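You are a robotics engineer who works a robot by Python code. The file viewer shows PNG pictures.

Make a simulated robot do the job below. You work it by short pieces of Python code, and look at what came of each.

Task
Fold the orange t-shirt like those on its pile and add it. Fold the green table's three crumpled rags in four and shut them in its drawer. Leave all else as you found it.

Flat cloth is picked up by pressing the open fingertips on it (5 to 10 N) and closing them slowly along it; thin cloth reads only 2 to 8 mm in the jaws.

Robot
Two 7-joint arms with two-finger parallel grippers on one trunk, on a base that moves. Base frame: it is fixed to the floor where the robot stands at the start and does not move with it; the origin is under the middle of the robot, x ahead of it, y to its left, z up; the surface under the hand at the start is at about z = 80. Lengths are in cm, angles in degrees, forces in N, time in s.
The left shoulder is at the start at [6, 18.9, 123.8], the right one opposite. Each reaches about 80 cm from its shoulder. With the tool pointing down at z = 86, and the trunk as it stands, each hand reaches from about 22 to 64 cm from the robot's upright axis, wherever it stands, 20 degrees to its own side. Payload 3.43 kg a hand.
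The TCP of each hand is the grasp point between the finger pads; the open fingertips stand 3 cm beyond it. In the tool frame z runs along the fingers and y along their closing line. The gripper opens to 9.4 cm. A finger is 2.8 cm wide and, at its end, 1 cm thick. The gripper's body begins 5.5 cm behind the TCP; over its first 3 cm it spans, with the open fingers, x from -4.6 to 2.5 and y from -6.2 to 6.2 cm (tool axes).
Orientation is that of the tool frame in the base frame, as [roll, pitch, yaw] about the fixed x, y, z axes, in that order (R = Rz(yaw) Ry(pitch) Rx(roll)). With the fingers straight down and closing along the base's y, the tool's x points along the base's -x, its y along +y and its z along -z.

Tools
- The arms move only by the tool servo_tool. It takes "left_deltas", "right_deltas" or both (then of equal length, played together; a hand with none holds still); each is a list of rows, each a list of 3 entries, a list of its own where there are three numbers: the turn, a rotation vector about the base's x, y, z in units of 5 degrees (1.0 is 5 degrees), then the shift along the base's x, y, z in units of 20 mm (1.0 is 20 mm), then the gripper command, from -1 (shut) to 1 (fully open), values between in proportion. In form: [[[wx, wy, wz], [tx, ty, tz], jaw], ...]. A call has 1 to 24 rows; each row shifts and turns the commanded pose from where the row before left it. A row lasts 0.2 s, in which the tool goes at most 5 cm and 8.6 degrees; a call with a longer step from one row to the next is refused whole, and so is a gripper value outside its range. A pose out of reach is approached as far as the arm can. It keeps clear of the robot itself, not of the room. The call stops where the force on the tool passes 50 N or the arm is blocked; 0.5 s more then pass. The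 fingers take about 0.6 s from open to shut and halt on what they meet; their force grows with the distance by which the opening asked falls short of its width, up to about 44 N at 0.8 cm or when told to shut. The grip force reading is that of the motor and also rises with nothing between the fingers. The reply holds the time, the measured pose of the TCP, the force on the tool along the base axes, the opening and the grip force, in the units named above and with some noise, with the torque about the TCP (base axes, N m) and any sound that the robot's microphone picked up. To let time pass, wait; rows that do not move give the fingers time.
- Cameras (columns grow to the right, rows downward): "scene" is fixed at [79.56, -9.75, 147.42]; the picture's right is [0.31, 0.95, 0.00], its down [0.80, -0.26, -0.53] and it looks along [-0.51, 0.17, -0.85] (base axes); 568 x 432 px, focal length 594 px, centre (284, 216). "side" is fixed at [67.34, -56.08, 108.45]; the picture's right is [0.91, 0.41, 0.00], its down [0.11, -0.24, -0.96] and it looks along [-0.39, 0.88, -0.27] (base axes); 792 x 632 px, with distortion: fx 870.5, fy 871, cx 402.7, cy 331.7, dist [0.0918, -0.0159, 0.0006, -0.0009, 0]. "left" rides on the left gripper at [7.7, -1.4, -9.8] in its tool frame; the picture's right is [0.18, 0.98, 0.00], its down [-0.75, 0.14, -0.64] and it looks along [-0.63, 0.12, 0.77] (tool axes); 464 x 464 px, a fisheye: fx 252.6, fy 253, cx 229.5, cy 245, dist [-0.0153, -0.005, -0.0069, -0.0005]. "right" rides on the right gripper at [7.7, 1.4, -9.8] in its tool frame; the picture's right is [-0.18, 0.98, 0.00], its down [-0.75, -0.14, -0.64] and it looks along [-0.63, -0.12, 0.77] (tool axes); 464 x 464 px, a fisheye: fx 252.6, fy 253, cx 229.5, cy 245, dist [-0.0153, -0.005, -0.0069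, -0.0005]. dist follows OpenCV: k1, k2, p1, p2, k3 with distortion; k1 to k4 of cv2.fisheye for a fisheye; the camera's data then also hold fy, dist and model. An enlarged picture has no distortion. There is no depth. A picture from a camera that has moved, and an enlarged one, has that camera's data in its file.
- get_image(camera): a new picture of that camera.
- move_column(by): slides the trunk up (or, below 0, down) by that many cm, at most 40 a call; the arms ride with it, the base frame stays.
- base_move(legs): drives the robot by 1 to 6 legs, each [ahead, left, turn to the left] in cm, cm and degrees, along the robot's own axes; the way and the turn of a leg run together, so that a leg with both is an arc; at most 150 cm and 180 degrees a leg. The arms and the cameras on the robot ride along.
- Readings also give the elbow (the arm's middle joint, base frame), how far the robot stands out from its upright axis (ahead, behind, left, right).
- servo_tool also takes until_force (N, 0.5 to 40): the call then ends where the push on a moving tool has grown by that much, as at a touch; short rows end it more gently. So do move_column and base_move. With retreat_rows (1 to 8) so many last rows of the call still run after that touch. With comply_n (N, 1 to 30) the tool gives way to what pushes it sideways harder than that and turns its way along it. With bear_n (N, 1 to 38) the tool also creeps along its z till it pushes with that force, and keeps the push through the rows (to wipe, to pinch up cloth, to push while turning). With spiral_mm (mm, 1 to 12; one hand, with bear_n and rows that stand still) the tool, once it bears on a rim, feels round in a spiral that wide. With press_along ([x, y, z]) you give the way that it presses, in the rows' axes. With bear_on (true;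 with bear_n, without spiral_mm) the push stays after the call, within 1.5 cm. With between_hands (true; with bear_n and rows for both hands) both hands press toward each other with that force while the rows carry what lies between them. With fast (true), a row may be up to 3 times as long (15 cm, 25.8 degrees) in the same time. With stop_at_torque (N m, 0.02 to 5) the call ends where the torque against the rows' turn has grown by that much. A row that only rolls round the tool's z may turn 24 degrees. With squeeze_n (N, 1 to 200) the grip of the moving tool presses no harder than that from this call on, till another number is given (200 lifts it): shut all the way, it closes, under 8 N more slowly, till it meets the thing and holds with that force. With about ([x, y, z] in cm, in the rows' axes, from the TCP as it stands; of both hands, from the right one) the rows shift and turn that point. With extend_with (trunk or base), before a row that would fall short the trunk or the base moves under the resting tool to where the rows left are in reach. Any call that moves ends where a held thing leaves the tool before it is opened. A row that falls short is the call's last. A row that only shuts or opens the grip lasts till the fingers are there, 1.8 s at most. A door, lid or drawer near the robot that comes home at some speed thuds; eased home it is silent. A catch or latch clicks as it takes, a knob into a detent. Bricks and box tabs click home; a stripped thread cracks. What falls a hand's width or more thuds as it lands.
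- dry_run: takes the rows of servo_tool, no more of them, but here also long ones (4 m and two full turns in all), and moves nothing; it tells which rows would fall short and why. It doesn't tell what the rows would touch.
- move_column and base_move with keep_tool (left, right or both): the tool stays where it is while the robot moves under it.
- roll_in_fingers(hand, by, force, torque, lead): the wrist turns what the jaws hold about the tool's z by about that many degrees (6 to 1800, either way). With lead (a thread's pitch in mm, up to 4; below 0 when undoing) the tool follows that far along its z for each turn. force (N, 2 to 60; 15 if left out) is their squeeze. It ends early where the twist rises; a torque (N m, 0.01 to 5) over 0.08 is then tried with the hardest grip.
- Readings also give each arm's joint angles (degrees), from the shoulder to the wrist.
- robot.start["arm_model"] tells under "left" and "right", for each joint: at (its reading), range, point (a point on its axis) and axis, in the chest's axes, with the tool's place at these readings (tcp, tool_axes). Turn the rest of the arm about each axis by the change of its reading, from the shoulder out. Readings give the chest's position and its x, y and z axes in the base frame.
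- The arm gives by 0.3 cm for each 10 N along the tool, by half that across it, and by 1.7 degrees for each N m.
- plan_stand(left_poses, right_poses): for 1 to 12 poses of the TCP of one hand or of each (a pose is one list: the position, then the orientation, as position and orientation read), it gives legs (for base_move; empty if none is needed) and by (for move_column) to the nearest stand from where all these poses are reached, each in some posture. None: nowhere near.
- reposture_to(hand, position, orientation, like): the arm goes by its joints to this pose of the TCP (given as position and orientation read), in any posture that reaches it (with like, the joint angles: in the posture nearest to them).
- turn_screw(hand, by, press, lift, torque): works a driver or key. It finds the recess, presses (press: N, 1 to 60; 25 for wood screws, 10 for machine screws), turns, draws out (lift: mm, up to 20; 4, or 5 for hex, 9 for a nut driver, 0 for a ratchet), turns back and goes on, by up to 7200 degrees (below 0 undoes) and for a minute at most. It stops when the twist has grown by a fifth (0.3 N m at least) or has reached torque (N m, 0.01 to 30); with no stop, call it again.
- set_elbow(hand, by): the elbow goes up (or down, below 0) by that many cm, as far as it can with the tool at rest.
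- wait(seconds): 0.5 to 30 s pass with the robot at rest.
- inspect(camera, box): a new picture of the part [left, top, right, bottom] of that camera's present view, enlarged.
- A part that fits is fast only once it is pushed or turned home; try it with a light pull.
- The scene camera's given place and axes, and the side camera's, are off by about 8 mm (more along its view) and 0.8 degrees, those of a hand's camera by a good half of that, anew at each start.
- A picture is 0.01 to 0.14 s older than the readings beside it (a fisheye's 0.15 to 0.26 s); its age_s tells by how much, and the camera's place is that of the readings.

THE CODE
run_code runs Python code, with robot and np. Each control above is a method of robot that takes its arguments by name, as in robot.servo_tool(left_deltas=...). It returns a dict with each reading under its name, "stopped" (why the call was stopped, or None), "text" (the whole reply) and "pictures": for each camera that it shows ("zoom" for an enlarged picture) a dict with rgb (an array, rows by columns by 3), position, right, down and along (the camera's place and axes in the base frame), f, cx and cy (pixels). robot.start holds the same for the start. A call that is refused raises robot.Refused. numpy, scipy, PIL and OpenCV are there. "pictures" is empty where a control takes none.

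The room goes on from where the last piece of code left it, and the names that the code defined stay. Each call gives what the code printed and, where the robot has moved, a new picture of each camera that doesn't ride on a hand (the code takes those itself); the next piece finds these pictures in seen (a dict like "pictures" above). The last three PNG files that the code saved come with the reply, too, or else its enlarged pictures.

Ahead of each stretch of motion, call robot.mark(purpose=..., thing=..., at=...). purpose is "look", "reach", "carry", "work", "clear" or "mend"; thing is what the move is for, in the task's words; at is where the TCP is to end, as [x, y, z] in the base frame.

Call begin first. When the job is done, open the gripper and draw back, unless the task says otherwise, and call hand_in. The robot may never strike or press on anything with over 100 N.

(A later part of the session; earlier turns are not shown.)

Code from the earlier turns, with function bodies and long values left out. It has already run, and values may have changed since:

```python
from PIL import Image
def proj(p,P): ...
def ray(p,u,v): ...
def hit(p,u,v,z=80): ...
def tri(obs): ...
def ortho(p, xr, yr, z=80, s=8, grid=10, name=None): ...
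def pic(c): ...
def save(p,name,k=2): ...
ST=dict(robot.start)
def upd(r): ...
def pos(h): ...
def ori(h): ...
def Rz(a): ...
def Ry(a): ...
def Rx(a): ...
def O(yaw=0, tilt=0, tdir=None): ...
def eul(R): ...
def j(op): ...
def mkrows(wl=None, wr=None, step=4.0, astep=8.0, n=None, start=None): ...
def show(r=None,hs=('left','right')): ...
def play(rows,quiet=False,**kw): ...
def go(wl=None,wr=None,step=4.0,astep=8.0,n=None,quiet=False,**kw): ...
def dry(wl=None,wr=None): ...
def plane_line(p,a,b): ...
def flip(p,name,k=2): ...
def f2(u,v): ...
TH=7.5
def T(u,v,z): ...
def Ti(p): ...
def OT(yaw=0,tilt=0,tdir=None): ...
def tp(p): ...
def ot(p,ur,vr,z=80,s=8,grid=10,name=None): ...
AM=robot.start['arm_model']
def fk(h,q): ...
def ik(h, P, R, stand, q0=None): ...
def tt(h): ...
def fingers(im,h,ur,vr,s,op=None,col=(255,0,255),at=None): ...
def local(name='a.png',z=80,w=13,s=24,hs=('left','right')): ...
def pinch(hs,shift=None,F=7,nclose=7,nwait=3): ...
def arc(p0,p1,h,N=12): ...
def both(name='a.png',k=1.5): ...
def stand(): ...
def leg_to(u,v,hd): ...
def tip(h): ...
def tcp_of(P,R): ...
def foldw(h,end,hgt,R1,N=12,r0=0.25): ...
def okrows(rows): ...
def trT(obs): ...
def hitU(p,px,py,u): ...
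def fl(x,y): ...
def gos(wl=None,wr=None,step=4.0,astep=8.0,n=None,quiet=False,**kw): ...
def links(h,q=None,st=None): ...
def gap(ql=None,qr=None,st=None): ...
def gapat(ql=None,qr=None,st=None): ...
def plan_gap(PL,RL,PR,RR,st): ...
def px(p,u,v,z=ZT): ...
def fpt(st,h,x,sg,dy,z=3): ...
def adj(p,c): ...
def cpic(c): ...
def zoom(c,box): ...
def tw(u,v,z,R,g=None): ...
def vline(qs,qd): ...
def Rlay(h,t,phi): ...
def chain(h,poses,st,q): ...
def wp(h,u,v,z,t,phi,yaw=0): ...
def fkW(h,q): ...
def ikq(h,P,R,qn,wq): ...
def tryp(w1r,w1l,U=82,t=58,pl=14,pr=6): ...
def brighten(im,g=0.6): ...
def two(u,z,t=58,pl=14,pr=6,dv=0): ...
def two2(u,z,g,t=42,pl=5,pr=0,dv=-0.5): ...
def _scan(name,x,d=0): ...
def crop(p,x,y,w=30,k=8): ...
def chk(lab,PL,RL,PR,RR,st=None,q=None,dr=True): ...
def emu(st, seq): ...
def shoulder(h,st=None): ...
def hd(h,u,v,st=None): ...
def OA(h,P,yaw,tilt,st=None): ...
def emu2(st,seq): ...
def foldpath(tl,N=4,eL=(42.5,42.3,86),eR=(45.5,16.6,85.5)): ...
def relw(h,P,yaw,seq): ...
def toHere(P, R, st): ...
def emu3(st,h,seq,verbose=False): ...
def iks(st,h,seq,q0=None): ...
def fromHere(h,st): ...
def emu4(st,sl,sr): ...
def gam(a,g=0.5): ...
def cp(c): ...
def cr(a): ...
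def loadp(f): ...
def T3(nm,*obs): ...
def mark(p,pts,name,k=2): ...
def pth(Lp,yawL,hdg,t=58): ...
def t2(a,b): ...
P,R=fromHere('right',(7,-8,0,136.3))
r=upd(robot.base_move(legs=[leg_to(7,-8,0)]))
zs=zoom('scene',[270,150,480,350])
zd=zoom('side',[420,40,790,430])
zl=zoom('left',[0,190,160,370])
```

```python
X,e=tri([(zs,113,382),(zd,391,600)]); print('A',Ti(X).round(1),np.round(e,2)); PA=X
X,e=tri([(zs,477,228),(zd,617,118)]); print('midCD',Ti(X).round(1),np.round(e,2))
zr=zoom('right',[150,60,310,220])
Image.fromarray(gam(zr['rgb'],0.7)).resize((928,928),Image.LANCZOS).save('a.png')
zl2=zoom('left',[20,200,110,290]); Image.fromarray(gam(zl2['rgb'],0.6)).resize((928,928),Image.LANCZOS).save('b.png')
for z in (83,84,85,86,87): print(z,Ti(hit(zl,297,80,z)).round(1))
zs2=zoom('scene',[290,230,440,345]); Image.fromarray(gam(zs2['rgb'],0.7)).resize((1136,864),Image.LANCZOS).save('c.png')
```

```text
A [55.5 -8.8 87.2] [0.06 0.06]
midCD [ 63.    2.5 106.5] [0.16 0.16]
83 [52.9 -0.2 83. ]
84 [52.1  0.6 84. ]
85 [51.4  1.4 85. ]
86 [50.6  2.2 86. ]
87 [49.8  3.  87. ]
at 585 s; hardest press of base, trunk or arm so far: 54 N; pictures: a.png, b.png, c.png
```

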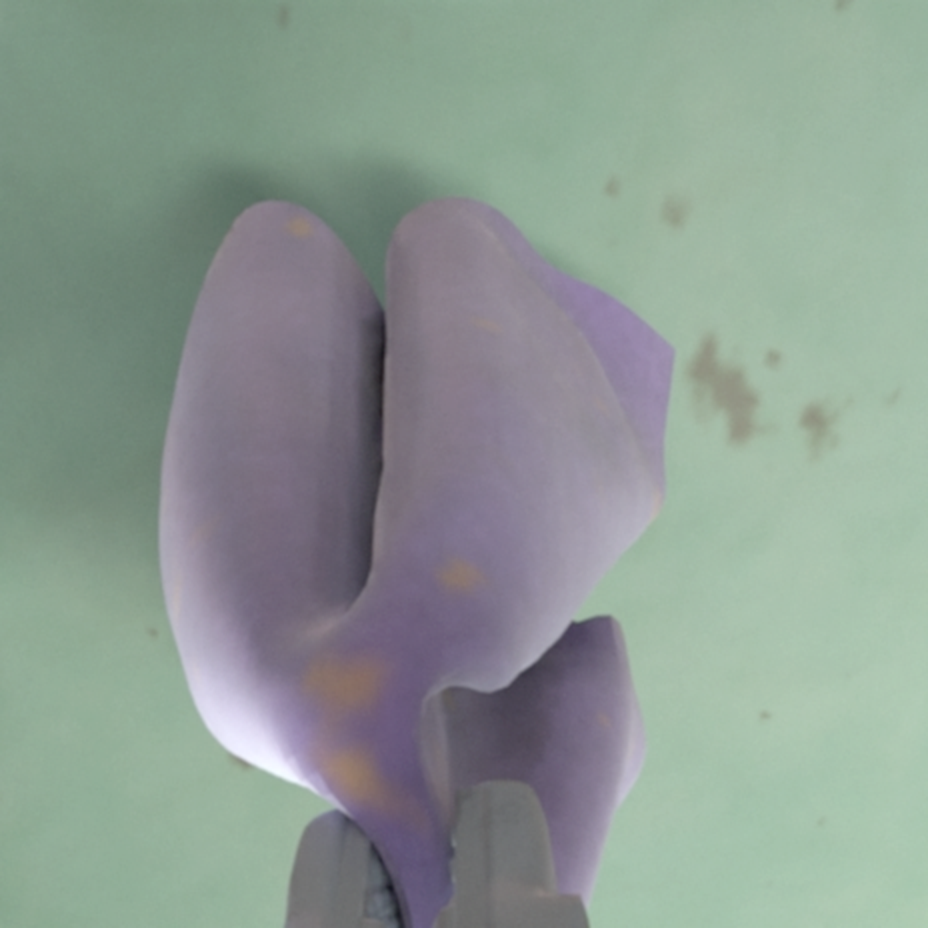

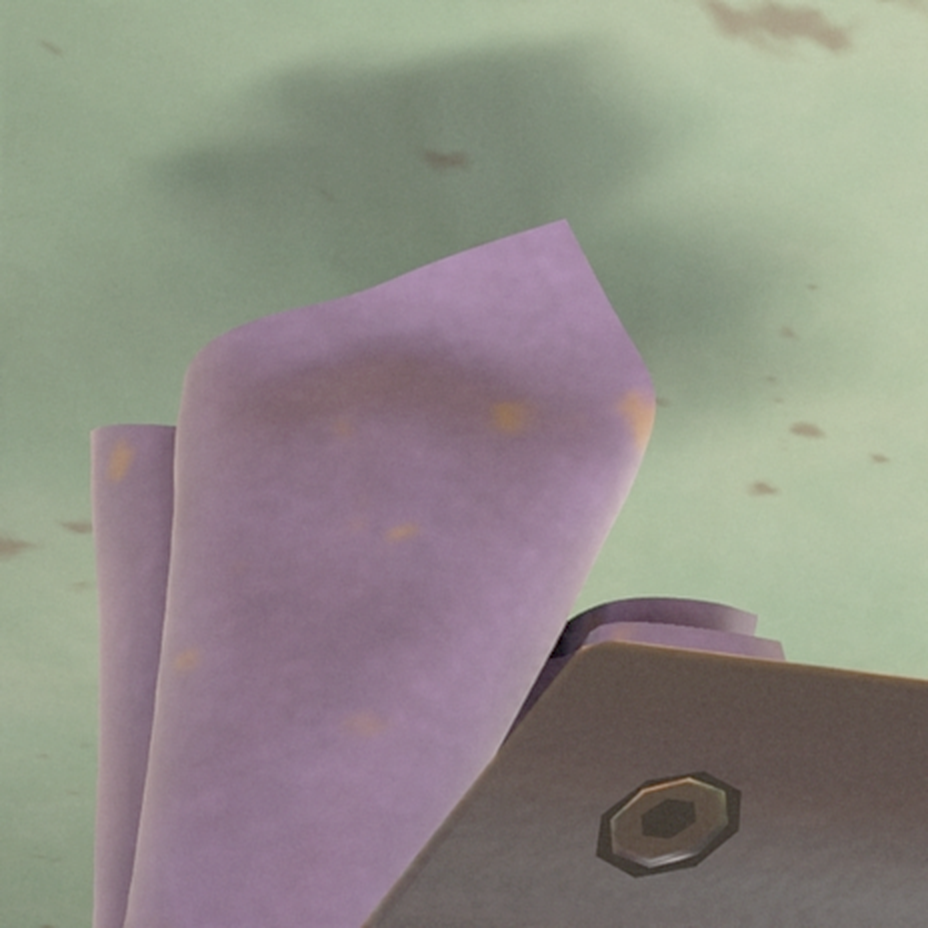

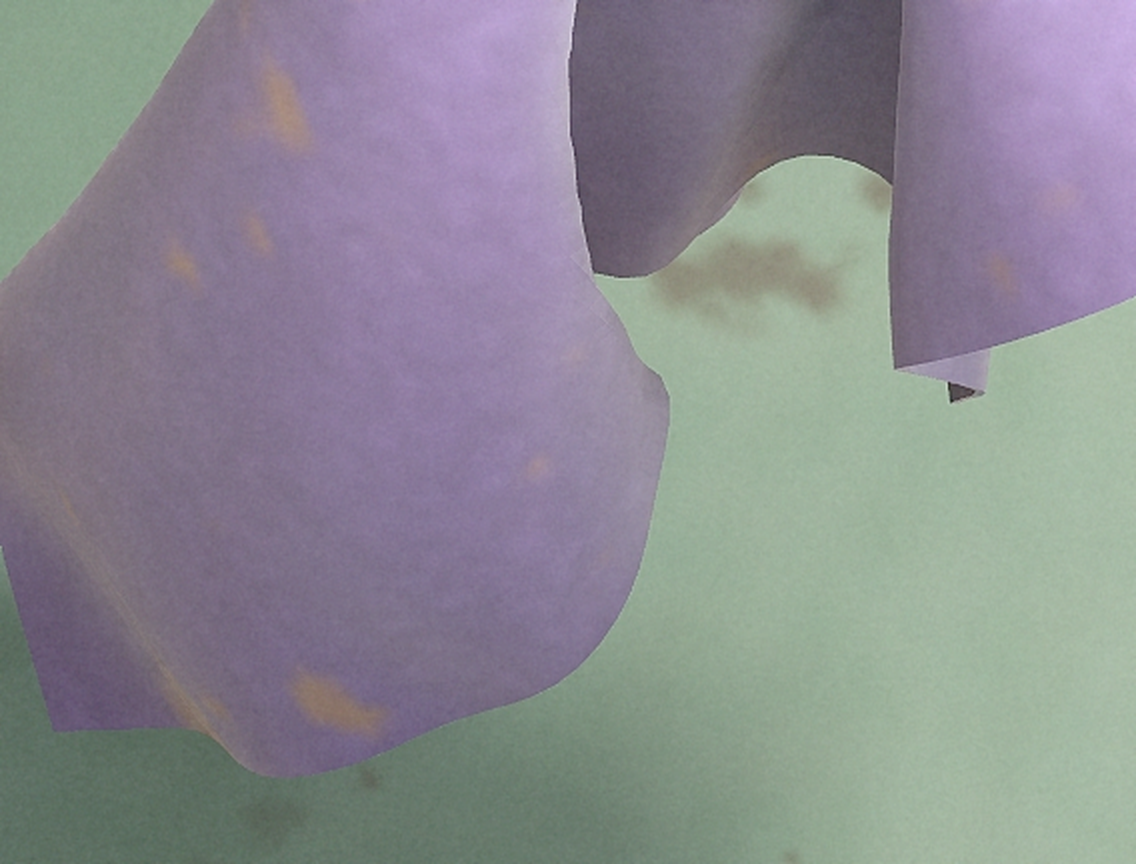

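```python
for nm,a,b in(('B',(566,220),(675,350)),('edge BC',(654,392),(664,497)),('edge BA',(360,290),(560,270))):
    X,e=tri([(zl2,a[0]/2,a[1]/2),(zr,b[0]/2,b[1]/2)]); print(nm,Ti(X).round(1),np.round(e,2))
print(shoulder('left'),shoulder('right'))
```

```text
B [49.9  3.3 87. ] [0.2 0.2]
edge BC [52.8  3.9 90.3] [0.16 0.16]
edge BA [49.2 -0.5 88.6] [0.26 0.26]
[12.72654062 11.30048812] [ 13.31902063 -26.41485846]
at 585 s; hardest press of base, trunk or arm so far: 54 N; pictures: none, as the robot has not moved
```

```python
print(np.round(Ti(links('left',None,None)[-1]),1), [np.round(Ti(p),1).tolist() for p in links('left',None,None)])
print(AM['left']['range'],AM['right']['range'])
PB=np.array([49.9,3.3,87.0]); G0=Ti(tip('right')); yaw0=ST['right_orientation'][2]+180-TH; print(yaw0)
for G,yw in(((58,4,120),128),((58,6,119),128),((59,2,119),125),((57,7,118),130)):
    B=np.array(G)+Rz(yw-yaw0).apply(PB-G0); h=hd('left',B[0],B[1]); d=np.array([np.cos(np.radians(h)),np.sin(np.radians(h)),0])
    print(G,yw,B.round(1),round(h))
    for tl in (60,66):
        pre=B-7*d+[0,0,1.5]; gr=B+1.5*d+[0,0,1.5]; q=[None,None]
        chk(' pre%d'%tl,pre,OT(h,tl,h),G,OT(yw),q=q); chk(' gr',gr,OT(h,tl,h),G,OT(yw),q=q)
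        print('  ',emu4(stand(),[(pre,OT(h,tl,h)),(gr,OT(h,tl,h))],[(G,OT(yw)),(G,OT(yw))])[:300])
```

```text
[ 40.3  21.9 109.9] [[14.1, 9.5, 136.3], [17.7, 11.3, 151.7], [31.7, 18.0, 156.4], [34.6, 19.3, 147.6], [34.0, 19.0, 129.2], [36.1, 20.0, 122.6], [40.3, 21.9, 109.9]]
[[-129.0, 129.0], [-18.0, 155.0], [-26.0, 95.0], [2.0, 147.0], [-164.0, 164.0], [-115.0, 55.0], [-172.0, 172.0]] [[-129.0, 129.0], [-18.0, 155.0], [-26.0, 95.0], [2.0, 147.0], [-164.0, 164.0], [-115.0, 55.0], [-172.0, 172.0]]
31.30000000000001
(58, 4, 120) 128 [54.5 -1.9 98.5] -18
 pre60 0.5 [-18.  51.  59.  98.  -0. -86.   0.] 2.0 [-33.  56. -12.  78.   0.  53. -94.] 16.7
 gr 0.1 [-18.  53.  50.  89.  -0. -73.   0.] 2.0 [-33.  56. -12.  78.   0.  53. -94.] 14.8
   right hand would fall short: row 1, 2 (row 1: joint 6 at its end (1 is at the shoulder); short by 4.6 cm and 34.0 degrees; no clear posture reaches the last pose from here; it does with the base 10.0 cm ahead and 0.0 to the left; it does with the tool turned by [11.0, -11.0, 0.0] degrees about the b
 pre66 0.0 [-18.  56.  62.  92.   0. -95.   0.] 2.0 [-33.  56. -12.  78.   0.  53. -94.] 18.9
 gr 0.0 [-18.  56.  53.  85.  -0. -80.   0.] 2.0 [-33.  56. -12.  78.   0.  53. -94.] 16.4
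   right hand would fall short: row 1, 2 (row 1: joint 6 at its end (1 is at the shoulder); short by 4.6 cm and 34.0 degrees; no clear posture reaches the last pose from here; it does with the base 10.0 cm ahead and 0.0 to the left; it does with the tool turned by [11.0, -11.0, 0.0] degrees about the b
(58, 6, 119) 128 [54.5  0.1 97.5] -15
 pre60 0.5 [-16.  53.  59.  96.  -0. -87.   0.] 2.2 [-35.  59. -12.  75.   0.  53. -92.] 15.7
 gr 0.1 [-16.  55.  51.  88.  -0. -74.   0.] 2.2 [-35.  59. -12.  75.   0.  53. -92.] 14.2
   right hand would fall short: row 1, 2 (row 1: joint 6 at its end (1 is at the shoulder); short by 5.0 cm and 37.0 degrees; no clear posture reaches the last pose from here; it does with the base 10.0 cm ahead and 0.0 to the left; it does with the tool turned by [11.0, -11.0, 0.0] degrees about the b
 pre66 1.1 [-16.  56.  61.  92.  -0. -92.  -0.] 2.2 [-35.  59. -12.  75.   0.  53. -92.] 17.2
 gr 0.0 [-16.  58.  53.  84.   0. -81.   0.] 2.2 [-35.  59. -12.  75.   0.  53. -92.] 15.6
   right hand would fall short: row 1, 2 (row 1: joint 6 at its end (1 is at the shoulder); short by 5.0 cm and 37.0 degrees; no clear posture reaches the last pose from here; it does with the base 10.0 cm ahead and 0.0 to the left; it does with the tool turned by [11.0, -11.0, 0.0] degrees about the b
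(59, 2, 119) 125 [55.2 -3.7 97.5] -19
 pre60 0.4 [-20.  54.  57.  95.  -0. -84.   0.] 1.7 [-31.  57. -12.  78.   0.  53. -93.] 17.4
 gr 0.1 [-20.  56.  48.  86.  -0. -71.   0.] 1.7 [-31.  57. -12.  78.   0.  53. -93.] 15.6
   right hand would fall short: row 1, 2 (row 1: joint 3, 6 at its end (1 is at the shoulder); short by 3.3 cm and 26.0 degrees; no clear posture reaches the last pose from here; it does with the base 10.0 cm ahead and 0.0 to the left; it does with the tool turned by [10.0, -11.0, 0.0] degrees about th
 pre66 0.7 [-20.  57.  59.  91.  -0. -91.  -0.] 1.7 [-31.  57. -12.  78.   0.  53. -93.] 18.9
 gr 0.0 [-20.  59.  51.  82.  -0. -78.   0.] 1.7 [-31.  57. -12.  78.   0.  53. -93.] 17.3
   right hand would fall short: row 1, 2 (row 1: joint 3, 6 at its end (1 is at the shoulder); short by 3.3 cm and 26.0 degrees; no clear posture reaches the last pose from here; it does with the base 10.0 cm ahead and 0.0 to the left; it does with the tool turned by [10.0, -11.0, 0.0] degrees about th
(57, 7, 118) 130 [53.7  1.  96.5] -14
 pre60 0.1 [-15.  56.  60.  94.   0. -90.   0.] 1.9 [-37.  60. -12.  74.   0.  53. -93.] 15.7
 gr 0.0 [-15.  57.  52.  87.  -0. -76.   0.] 1.9 [-37.  60. -12.  74.   0.  53. -93.] 13.8
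   right hand would fall short: row 1, 2 (row 1: joint 6 at its end (1 is at the shoulder); short by 4.3 cm and 33.0 degrees; no clear posture reaches the last pose from here; it does with the base 10.0 cm ahead and 0.0 to the left; it does with the tool turned by [11.0, -10.0, 0.0] degrees about the b
 pre66 0.4 [-15.  60.  63.  89.  -0. -96.  -0.] 1.9 [-37.  60. -12.  74.   0.  53. -93.] 17.9
 gr 0.0 [-15.  60.  54.  82.  -0. -83.   0.] 1.9 [-37.  60. -12.  74.   0.  53. -93.] 15.3
   right hand would fall short: row 1, 2 (row 1: joint 6 at its end (1 is at the shoulder); short by 4.3 cm and 33.0 degrees; no clear posture reaches the last pose from here; it does with the base 10.0 cm ahead and 0.0 to the left; it does with the tool turned by [11.0, -10.0, 0.0] degrees about the b
at 585 s; hardest press of base, trunk or arm so far: 54 N; pictures: scene, side
```

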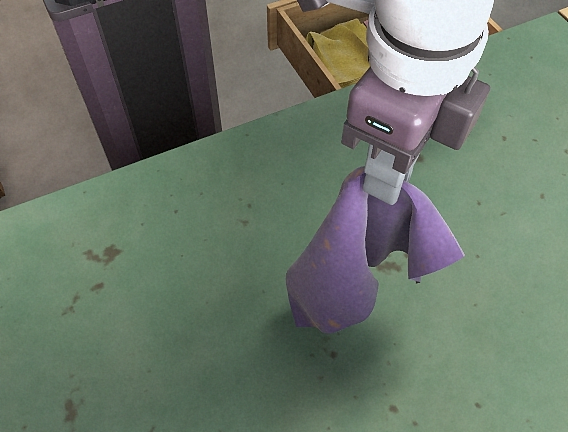

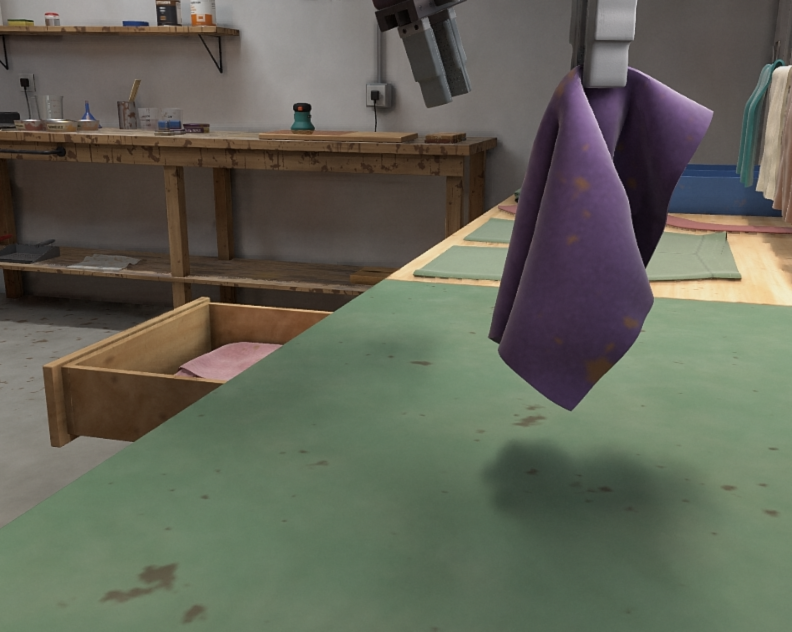

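```python
G=np.array((57,3,112.)); yw=128
B=G+Rz(yw-yaw0).apply(PB-G0); h=hd('left',B[0],B[1]); d=np.array([np.cos(np.radians(h)),np.sin(np.radians(h)),0]); print(B.round(1),h)
for tl in (55,62):
    pre=B-6.5*d+[0,0,2]; gr=B+1.5*d+[0,0,1.3]; q=[None,None]
    mid=np.array([42,13,99.])
    chk(' mid',mid,OA('left',mid,hd('left',mid[0],mid[1]),40),(G+G0)/2,OT((yw+yaw0)/2),q=q)
    chk(' pre%d'%tl,pre,OT(h,tl,h),G,OT(yw),q=q); chk(' gr',gr,OT(h,tl,h),G,OT(yw),q=q)
    up=np.array([52,8,118.]); h2=hd('left',52,8)
    chk(' up',up,OT(h2,tl,h2),(56,-13,112),OT(100),q=q)
    print('  ',emu4(stand(),[(mid,OA('left',mid,hd('left',mid[0],mid[1]),40)),(pre,OT(h,tl,h)),(gr,OT(h,tl,h)),(up,OT(h2,tl,h2))],[((G+G0)/2,OT((yw+yaw0)/2)),(G,OT(yw)),(G,OT(yw)),((56,-13,112),OT(100))])[:400])
```

```text
[53.5 -2.9 90.5] -19.20613936450849
 mid 0.0 [  2.  41.  60. 110.  -0. -71.   0.] 0.0 [-32.  55.   7.  70.   0.  47. -47.] 19.4
 pre55 0.0 [-20.  65.  56.  85.   0. -81.   0.] 0.0 [-33.  57.   6.  64.   0.  53. -94.] 16.7
 gr 0.1 [-20.  68.  48.  77.  -0. -67.   0.] 0.1 [-33.  57.   6.  65.   0.  52. -94.] 15.3
 up 0.0 [ -6.  28.  19. 143.  -0. -65.   0.] 0.0 [-17.  44.   8.  91.   0.  37. -83.] 21.7
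   ok
 mid 0.0 [  2.  41.  60. 110.  -0. -71.   0.] 0.0 [-32.  55.   7.  70.   0.  47. -47.] 19.4
 pre62 0.0 [-20.  70.  58.  79.   0. -89.   0.] 0.0 [-33.  57.   6.  64.   0.  53. -94.] 19.1
 gr 0.0 [-20.  72.  50.  72.   0. -75.   0.] 0.1 [-33.  57.   6.  65.   0.  52. -94.] 17.4
 up 0.3 [ -6.  12.  51. 125.   0. -71.   0.] 0.0 [-17.  44.   8.  91.   0.  37. -83.] 21.7
   ok
at 585 s; hardest press of base, trunk or arm so far: 54 N; pictures: scene, side
```

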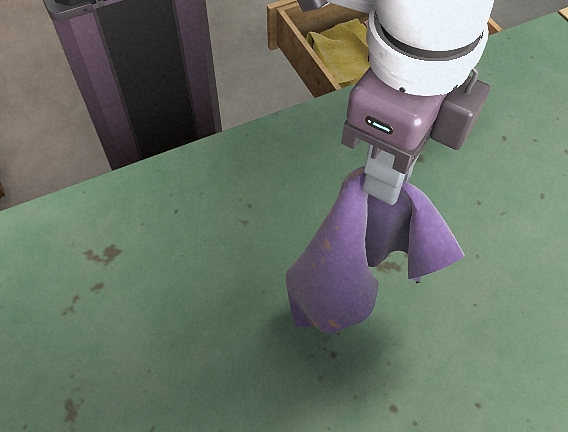

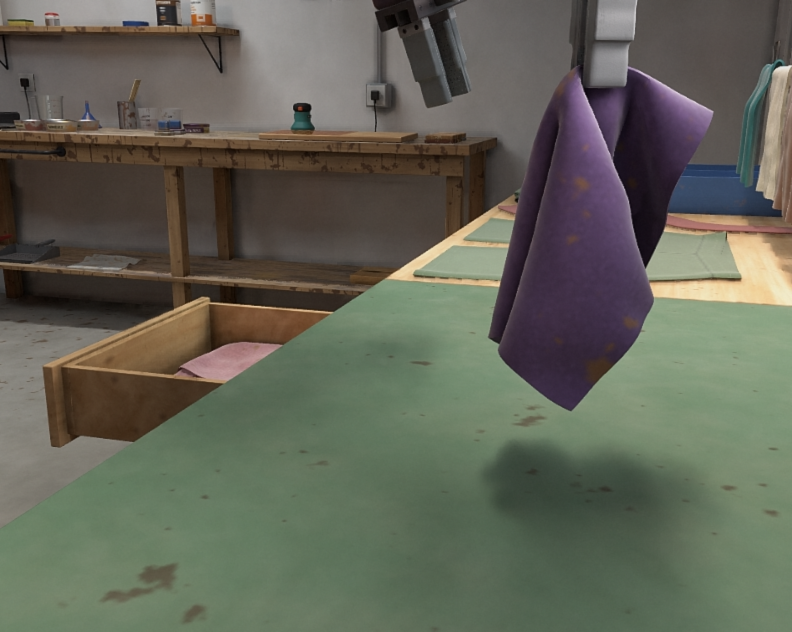

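```python
G=np.array((56.5,2,111.7)); yw=128; tl=62
B=G+Rz(yw-yaw0).apply(PB-G0); h=hd('left',B[0],B[1]); d=np.array([np.cos(np.radians(h)),np.sin(np.radians(h)),0])
pre=B-7*d+[0,0,2]; mid=np.array([41,13,99.]); Rm=OA('left',mid,hd('left',41,13),40)
robot.mark(purpose='mend',thing='purple rag',at=np.round(tcp_of(T(*pre),OT(h,tl,h)),1).tolist())
gos([tw(*mid,Rm,j(3.8)),tw(*pre,OT(h,tl,h),j(4.6))],[tw(*((G+G0)/2),OT((yw+yaw0)/2)),tw(*G,OT(yw))],step=3,astep=6)
print(ST['left_joint angles'],ST['right_joint angles'],gap(),B)
both('c.png')
```

```text
left hand would fall short: row 8, 9, 10, 11, 12, 13, 14, 15, 16, 17, 18 (row 8: the arm would meet the robot's body; short by 0.4 cm and 1.0 degrees; another posture of the arm reaches the last pose; with extend_with the robot looks for a place from which the rows are in reach)
Traceback (most recent call last):
  File "code247", line 5, in <module>
    gos([tw(*mid,Rm,j(3.8)),tw(*pre,OT(h,tl,h),j(4.6))],[tw(*((G+G0)/2),OT((yw+yaw0)/2)),tw(*G,OT(yw))],step=3,astep=6)
    ~~~^^^^^^^^^^^^^^^^^^^^^^^^^^^^^^^^^^^^^^^^^^^^^^^^^^^^^^^^^^^^^^^^^^^^^^^^^^^^^^^^^^^^^^^^^^^^^^^^^^^^^^^^^^^^^^^^
  File "code42", line 5, in gos
    if not okrows(rows): raise RuntimeError('out of reach; not moved')
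                         ^^^^^^^^^^^^^^^^^^^^^^^^^^^^^^^^^^^^^^^^^^^^^
RuntimeError: out of reach; not moved
at 585 s; hardest press of base, trunk or arm so far: 54 N; pictures: scene, side
```

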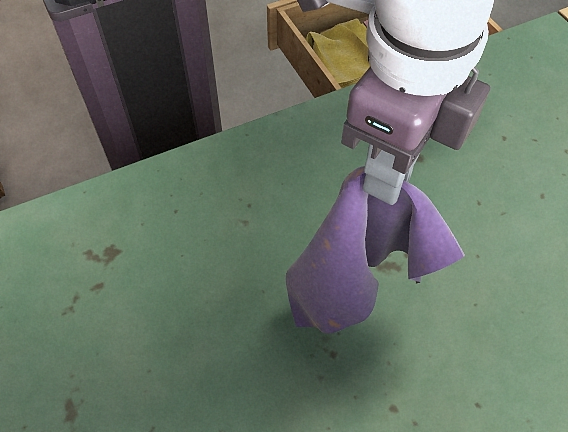

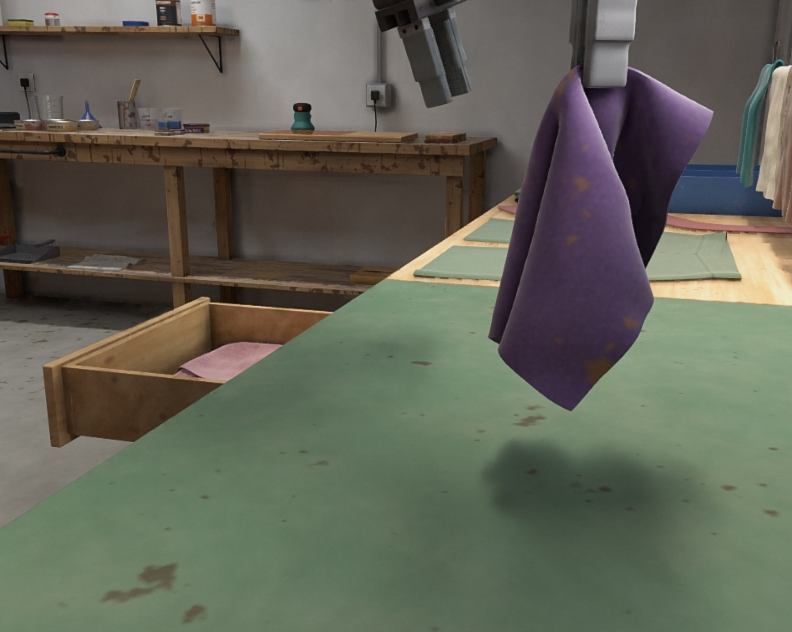

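```python
def plan1(G,yw,tl,back,mid,tm):
    G=np.array(G,float); B=G+Rz(yw-yaw0).apply(PB-G0); h=hd('left',B[0],B[1]); d=np.array([np.cos(np.radians(h)),np.sin(np.radians(h)),0])
    pre=B-back*d+[0,0,2]; mid=np.array(mid,float); Rm=OA('left',mid,hd('left',mid[0],mid[1]),tm)
    return [tw(*mid,Rm,j(3.8)),tw(*pre,OT(h,tl,h),j(4.6))],[tw(*((G+G0)/2),OT((yw+yaw0)/2)),tw(*G,OT(yw))],B,pre
for a in (((57,3,111.7),128,58,6,(44,12,98),40),((58,2,111.5),128,58,6,(45,11,98),40),((57,4,111.5),128,55,6,(44,12,98),38),((58,2,111.5),128,62,6,(45,11,98),40)):
    wl,wr,B,pre=plan1(*a); print(a,B.round(1),pre.round(1),okrows(mkrows(wl,wr,3,6)))
```

```text
((57, 3, 111.7), 128, 58, 6, (44, 12, 98), 40) [53.5 -2.9 90.2] [47.8 -0.9 92.2] True
((58, 2, 111.5), 128, 58, 6, (45, 11, 98), 40) [54.5 -3.9 90. ] [48.8 -1.8 92. ] True
((57, 4, 111.5), 128, 55, 6, (44, 12, 98), 38) [53.5 -1.9 90. ] [47.8 -0.  92. ] True
((58, 2, 111.5), 128, 62, 6, (45, 11, 98), 40) [54.5 -3.9 90. ] [48.8 -1.8 92. ] True
at 585 s; hardest press of base, trunk or arm so far: 54 N; pictures: scene, side
```

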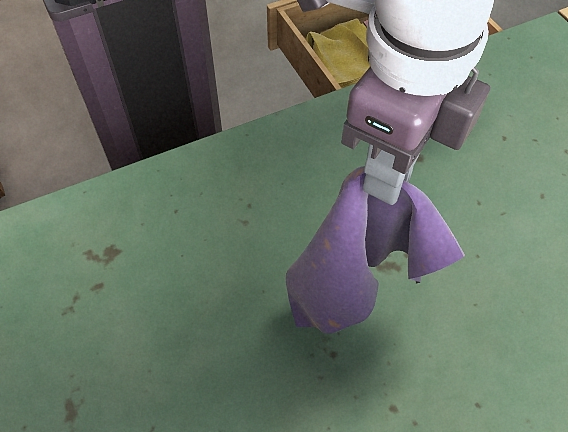

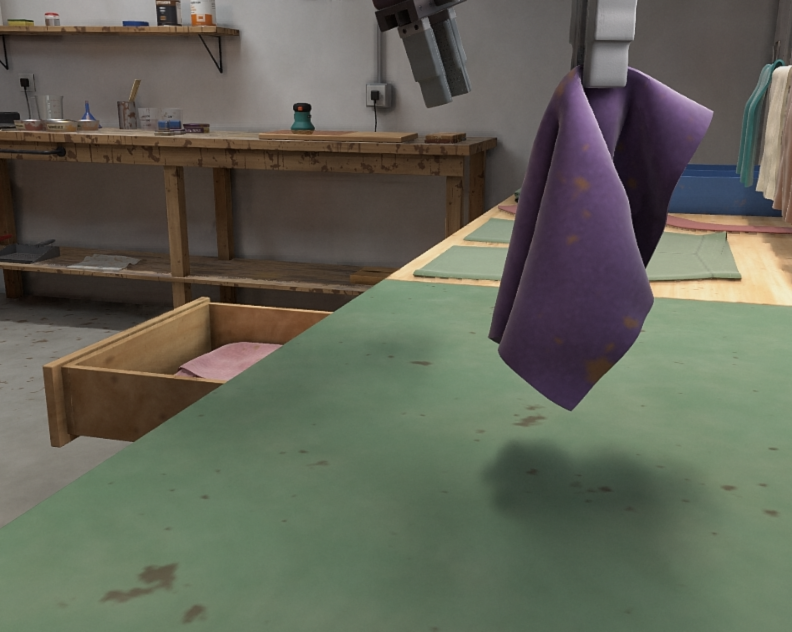

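```python
wl,wr,B,pre=plan1((58,2,111.5),128,60,6,(44.5,12,98),40)
robot.mark(purpose='mend',thing='purple rag',at=np.round(wl[-1][0],1).tolist())
gos(wl,wr,step=3,astep=6)
print(ST['left_joint angles'],ST['right_joint angles'],gap(),B)
both('c.png')
```

```text
left [46.   5.1 93.5] [180.  60. 168.] F [-1.5, 0.5, -0.4] op 4.51 g 0.1
right [ 57.3   9.5 114.5] [180.   0. -45.] F [-0.3, 0.0, -0.7] op 0.96 g 44.2
stopped: None | t 589.4 base [8.16, -6.64, 8.4] chest z 136.29
[-21.1, 63.8, 66.4, 70.1, 0.3, -80.6, 0.0] [-31.6, 57.1, 8.0, 61.5, -0.1, 53.4, -95.4] 19.7 [54.46828239 -3.89218261 90.04999543]
at 590 s; hardest press of base, trunk or arm so far: 54 N; pictures: scene, side, c.png
```

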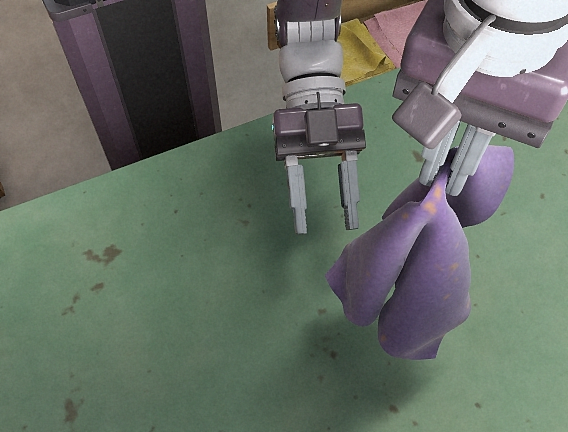

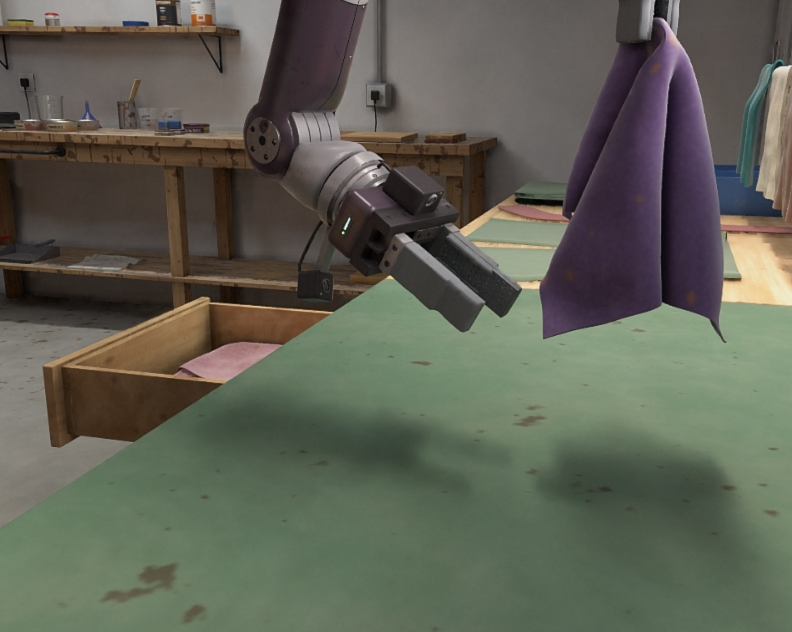

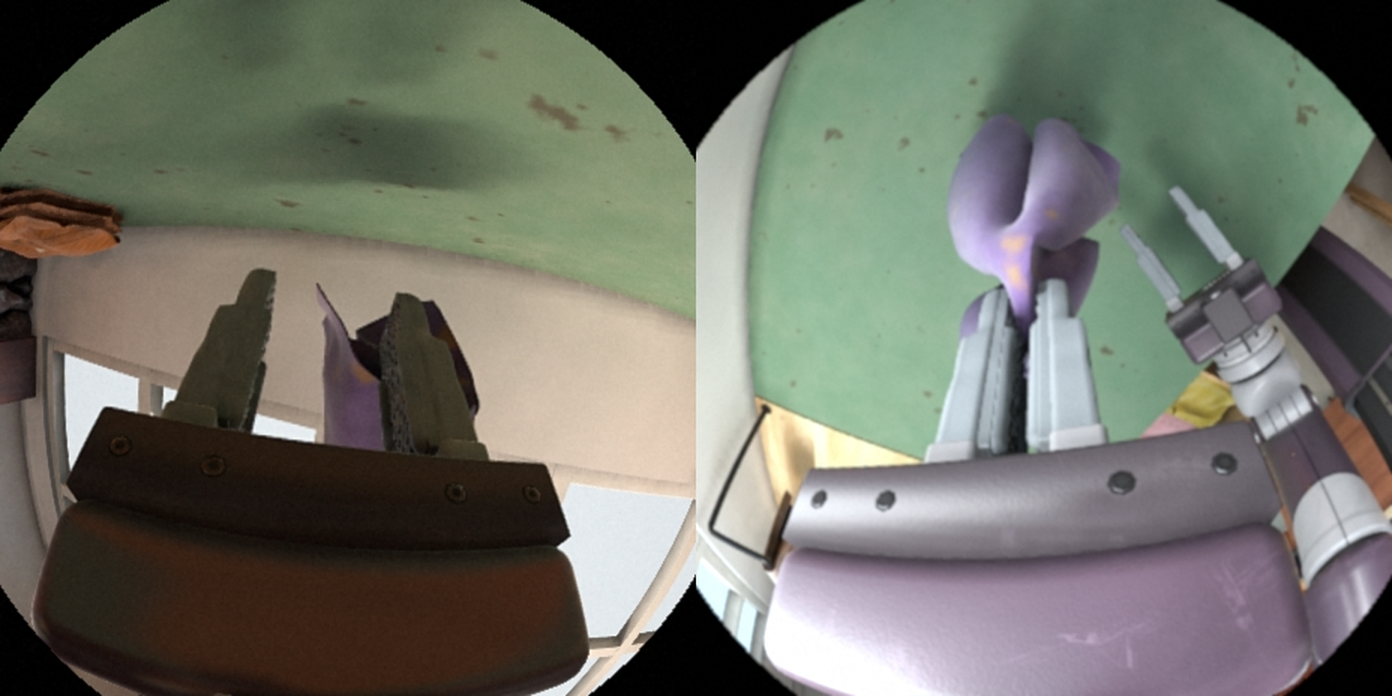

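```python
zs=zoom('scene',[270,195,430,335]); zd=zoom('side',[420,200,680,380])
Image.fromarray(zs['rgb']).resize((1136,864),Image.LANCZOS).save('a.png'); Image.fromarray(gam(zd['rgb'],0.8)).save('b.png')
R=ori('left'); w=ST['left_opening']/2
for s in (-1,1):
    P=tip('left')+R.apply([0,s*(w+0.5),0]); print(s,[np.round(proj(p,P)[:2]) for p in (zs,zd)])
```

```text
-1 [array([134., 122.]), array([166., 398.])]
1 [array([287., 108.]), array([281., 354.])]
at 591 s; hardest press of base, trunk or arm so far: 54 N; pictures: a.png, b.png
```

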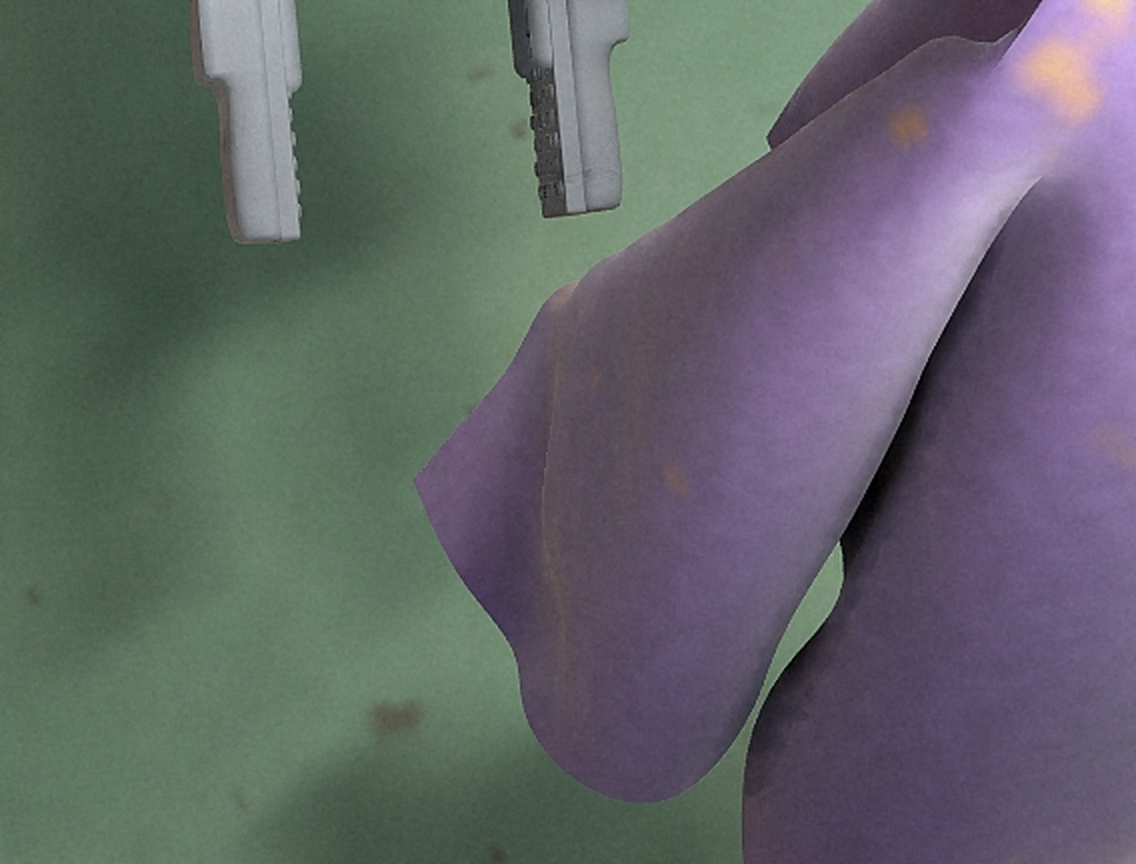

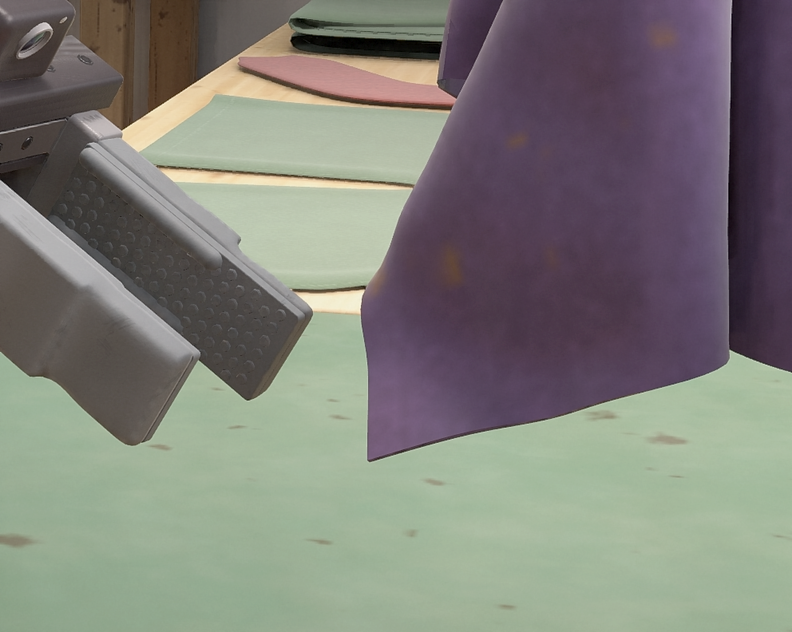

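```python
pts={}
for nm,a,b in(('B',(414,482),(368,461)),('BC',(553,295),(362,300)),('BA',(515,655),(550,417)),('lobe',(640,800),(729,361))):
    X,e=tri([(zs,a[0]/2,a[1]/2),(zd,*b)]); pts[nm]=X; print(nm,Ti(X).round(1),np.round(e,2),'tool',ori('left').inv().apply(X-tip('left')).round(1))
print(Ti(tip('left')))
```

```text
B [52.6 -3.9 90.7] [0.03 0.03] tool [-1.  -0.6  4.4]
BC [51.9 -1.  94. ] [0.03 0.03] tool [-3.1  1.8  1.4]
BA [56.8 -4.2 92.3] [0.02 0.02] tool [-4.4  0.4  7.2]
lobe [60.6 -4.1 93.9] [0.14 0.14] tool [-7.5  1.8  9.4]
[48.76289744 -1.80361084 92.03453906]
at 591 s; hardest press of base, trunk or arm so far: 54 N; pictures: none, as the robot has not moved
```

```python
h=hd('left',52.6,-3.9); R=OT(h,66,h); Pb=pts['B']
t1=Pb-R.apply([1.1,-1.0,1.8]); t2=Pb-R.apply([0.95,-0.9,-1.7]); print(Ti(t1).round(1),Ti(t2).round(1))
robot.mark(purpose='mend',thing='purple rag',at=np.round(tcp_of(t2,R),1).tolist())
gos([(tcp_of(t1,R),R,j(5.2)),(tcp_of(t2,R),R,j(5.2))],None,step=1.5,astep=4)
zd=zoom('side',[440,200,700,380]); Image.fromarray(gam(zd['rgb'],0.8)).save('b.png')
zs=zoom('scene',[270,195,430,335]); Image.fromarray(zs['rgb']).save('a.png'); both('c.png')
```

```text
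[51.9 -2.5 92.5] [54.8 -3.7 90.9]
left [52.1  4.1 92.1] [-180.   66.  167.] F [-1.6, 0.6, -0.6] op 5.33 g 0.1
stopped: None | t 592.1 base [8.16, -6.64, 8.4] chest z 136.29
at 592 s; hardest press of base, trunk or arm so far: 54 N; pictures: scene, side, b.png, a.png, c.png
```

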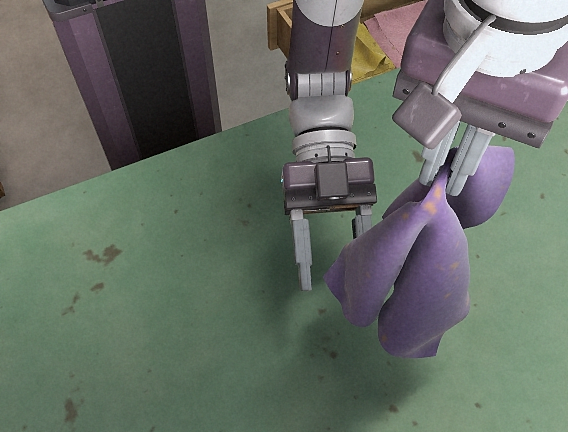

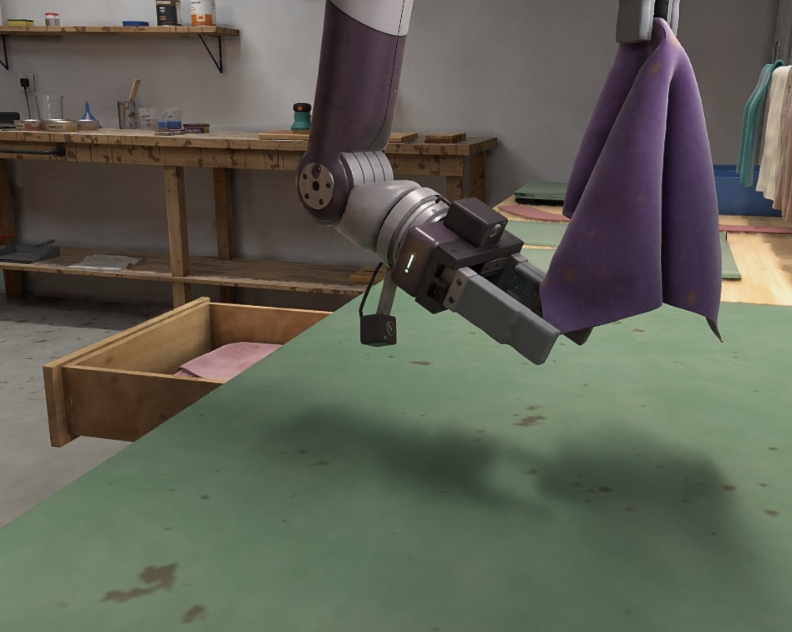

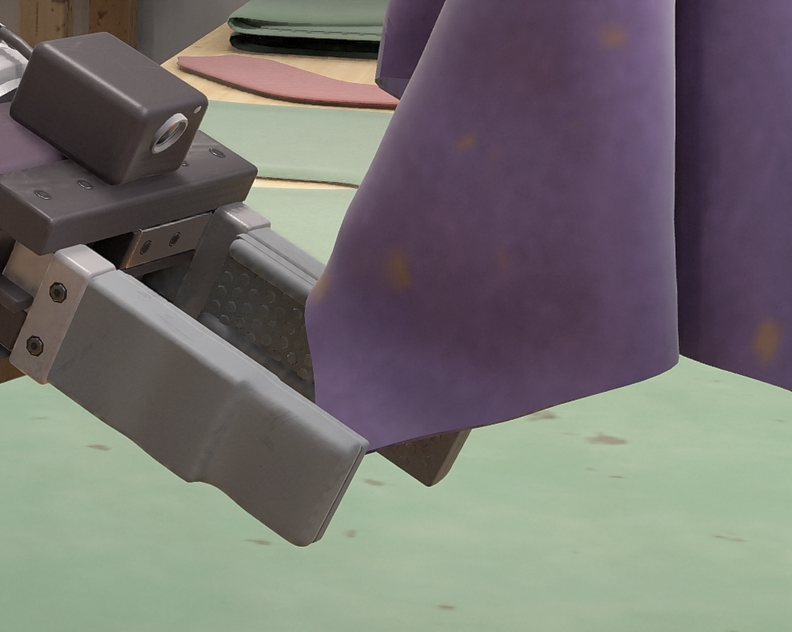

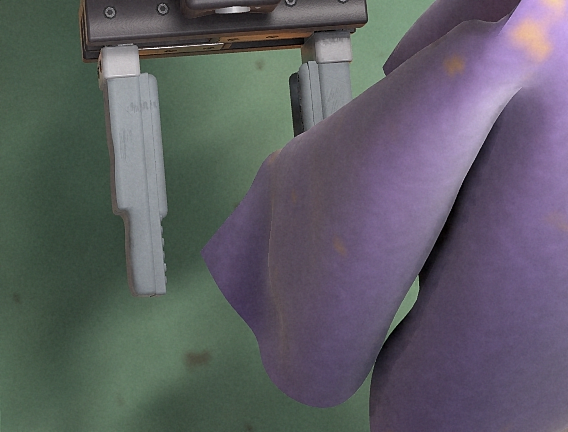

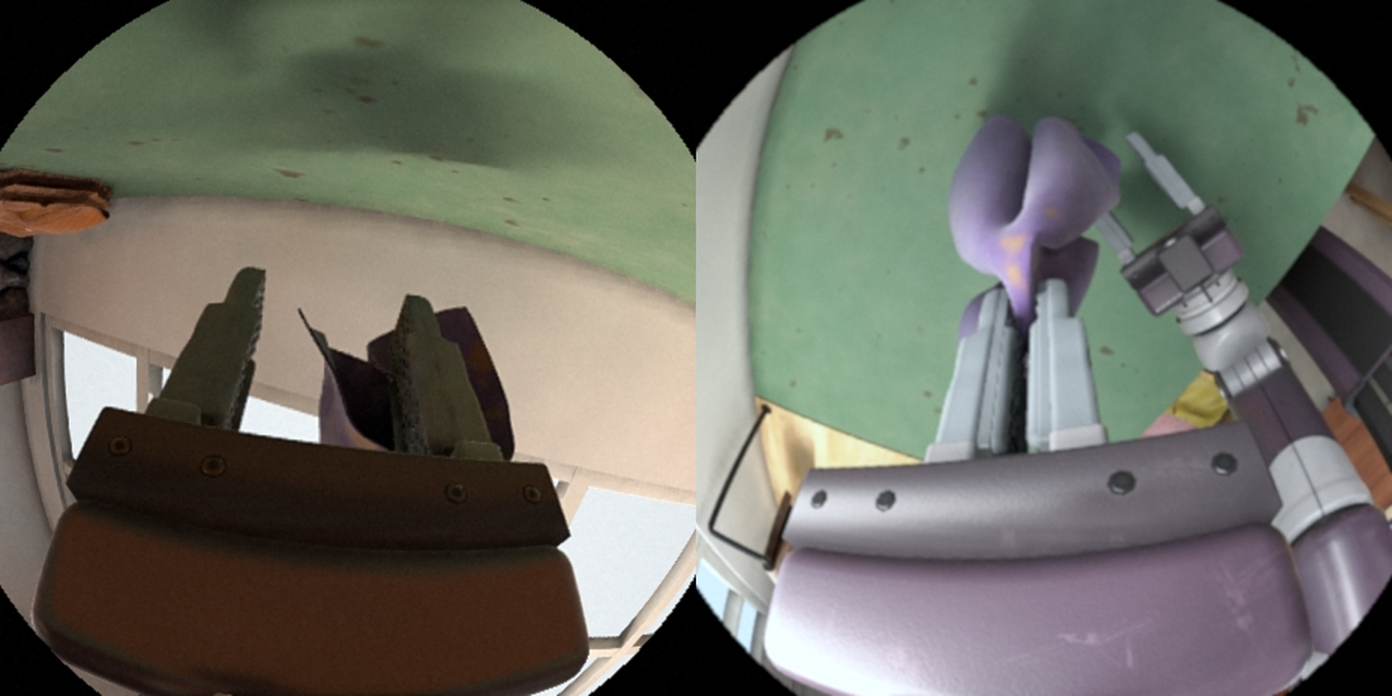

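```python
R=ori('left')
gos([(pos('left')+R.apply([-0.4,0,0.1]),None,-1.),(None,None,-1.)],None,n=[4,2])
def LW(P,yaw,tl,g=None): return tw(*P,OA('left',P,yaw,tl),g)
def RW(P,yaw,tl,g=None): return tw(*P,OA('right',P,yaw,tl),g)
wl=[LW((53,-1.5,96),-19,54),LW((50.5,2,105),-30,24),LW((49,3.5,113),-50,0)]
wr=[RW((57,-8,110),122,0),RW((55.5,-14,108),112,0),RW((54,-14,107),100,0)]
print(okrows(mkrows(wl,wr,3,7)))
q=[None,None]
for a,b in zip(wl,wr): chk('',Ti(a[0]+a[1].apply([0,0,3])),a[1],Ti(b[0]+b[1].apply([0,0,3])),b[1],q=q)
zd=zoom('side',[440,200,700,380]); Image.fromarray(gam(zd['rgb'],0.8)).save('b.png')
```

```text
left [52.4  4.  92.5] [180.  66. 166.] F [-1.5, 0.1, -1.5] op 0.59 g 44.6
stopped: None | t 593.4 base [8.16, -6.64, 8.4] chest z 136.29
True
 0.0 [-19.  51.  62.  79.  -0. -66.  -1.] 0.1 [-22.  48.  13.  78.   0.  41. -99.] 17.8
 0.0 [-15.  24.  46. 102.  -0. -17. -16.] 0.2 [-16.  46.  13.  90.  -0.  31. -96.] 16.7
 0.0 [-13.  21.  32.  97.   0.  30. -38.] 0.0 [-16.  47.  11.  94.   0.  28. -83.] 18.4
at 594 s; hardest press of base, trunk or arm so far: 54 N; pictures: scene, side, b.png
```

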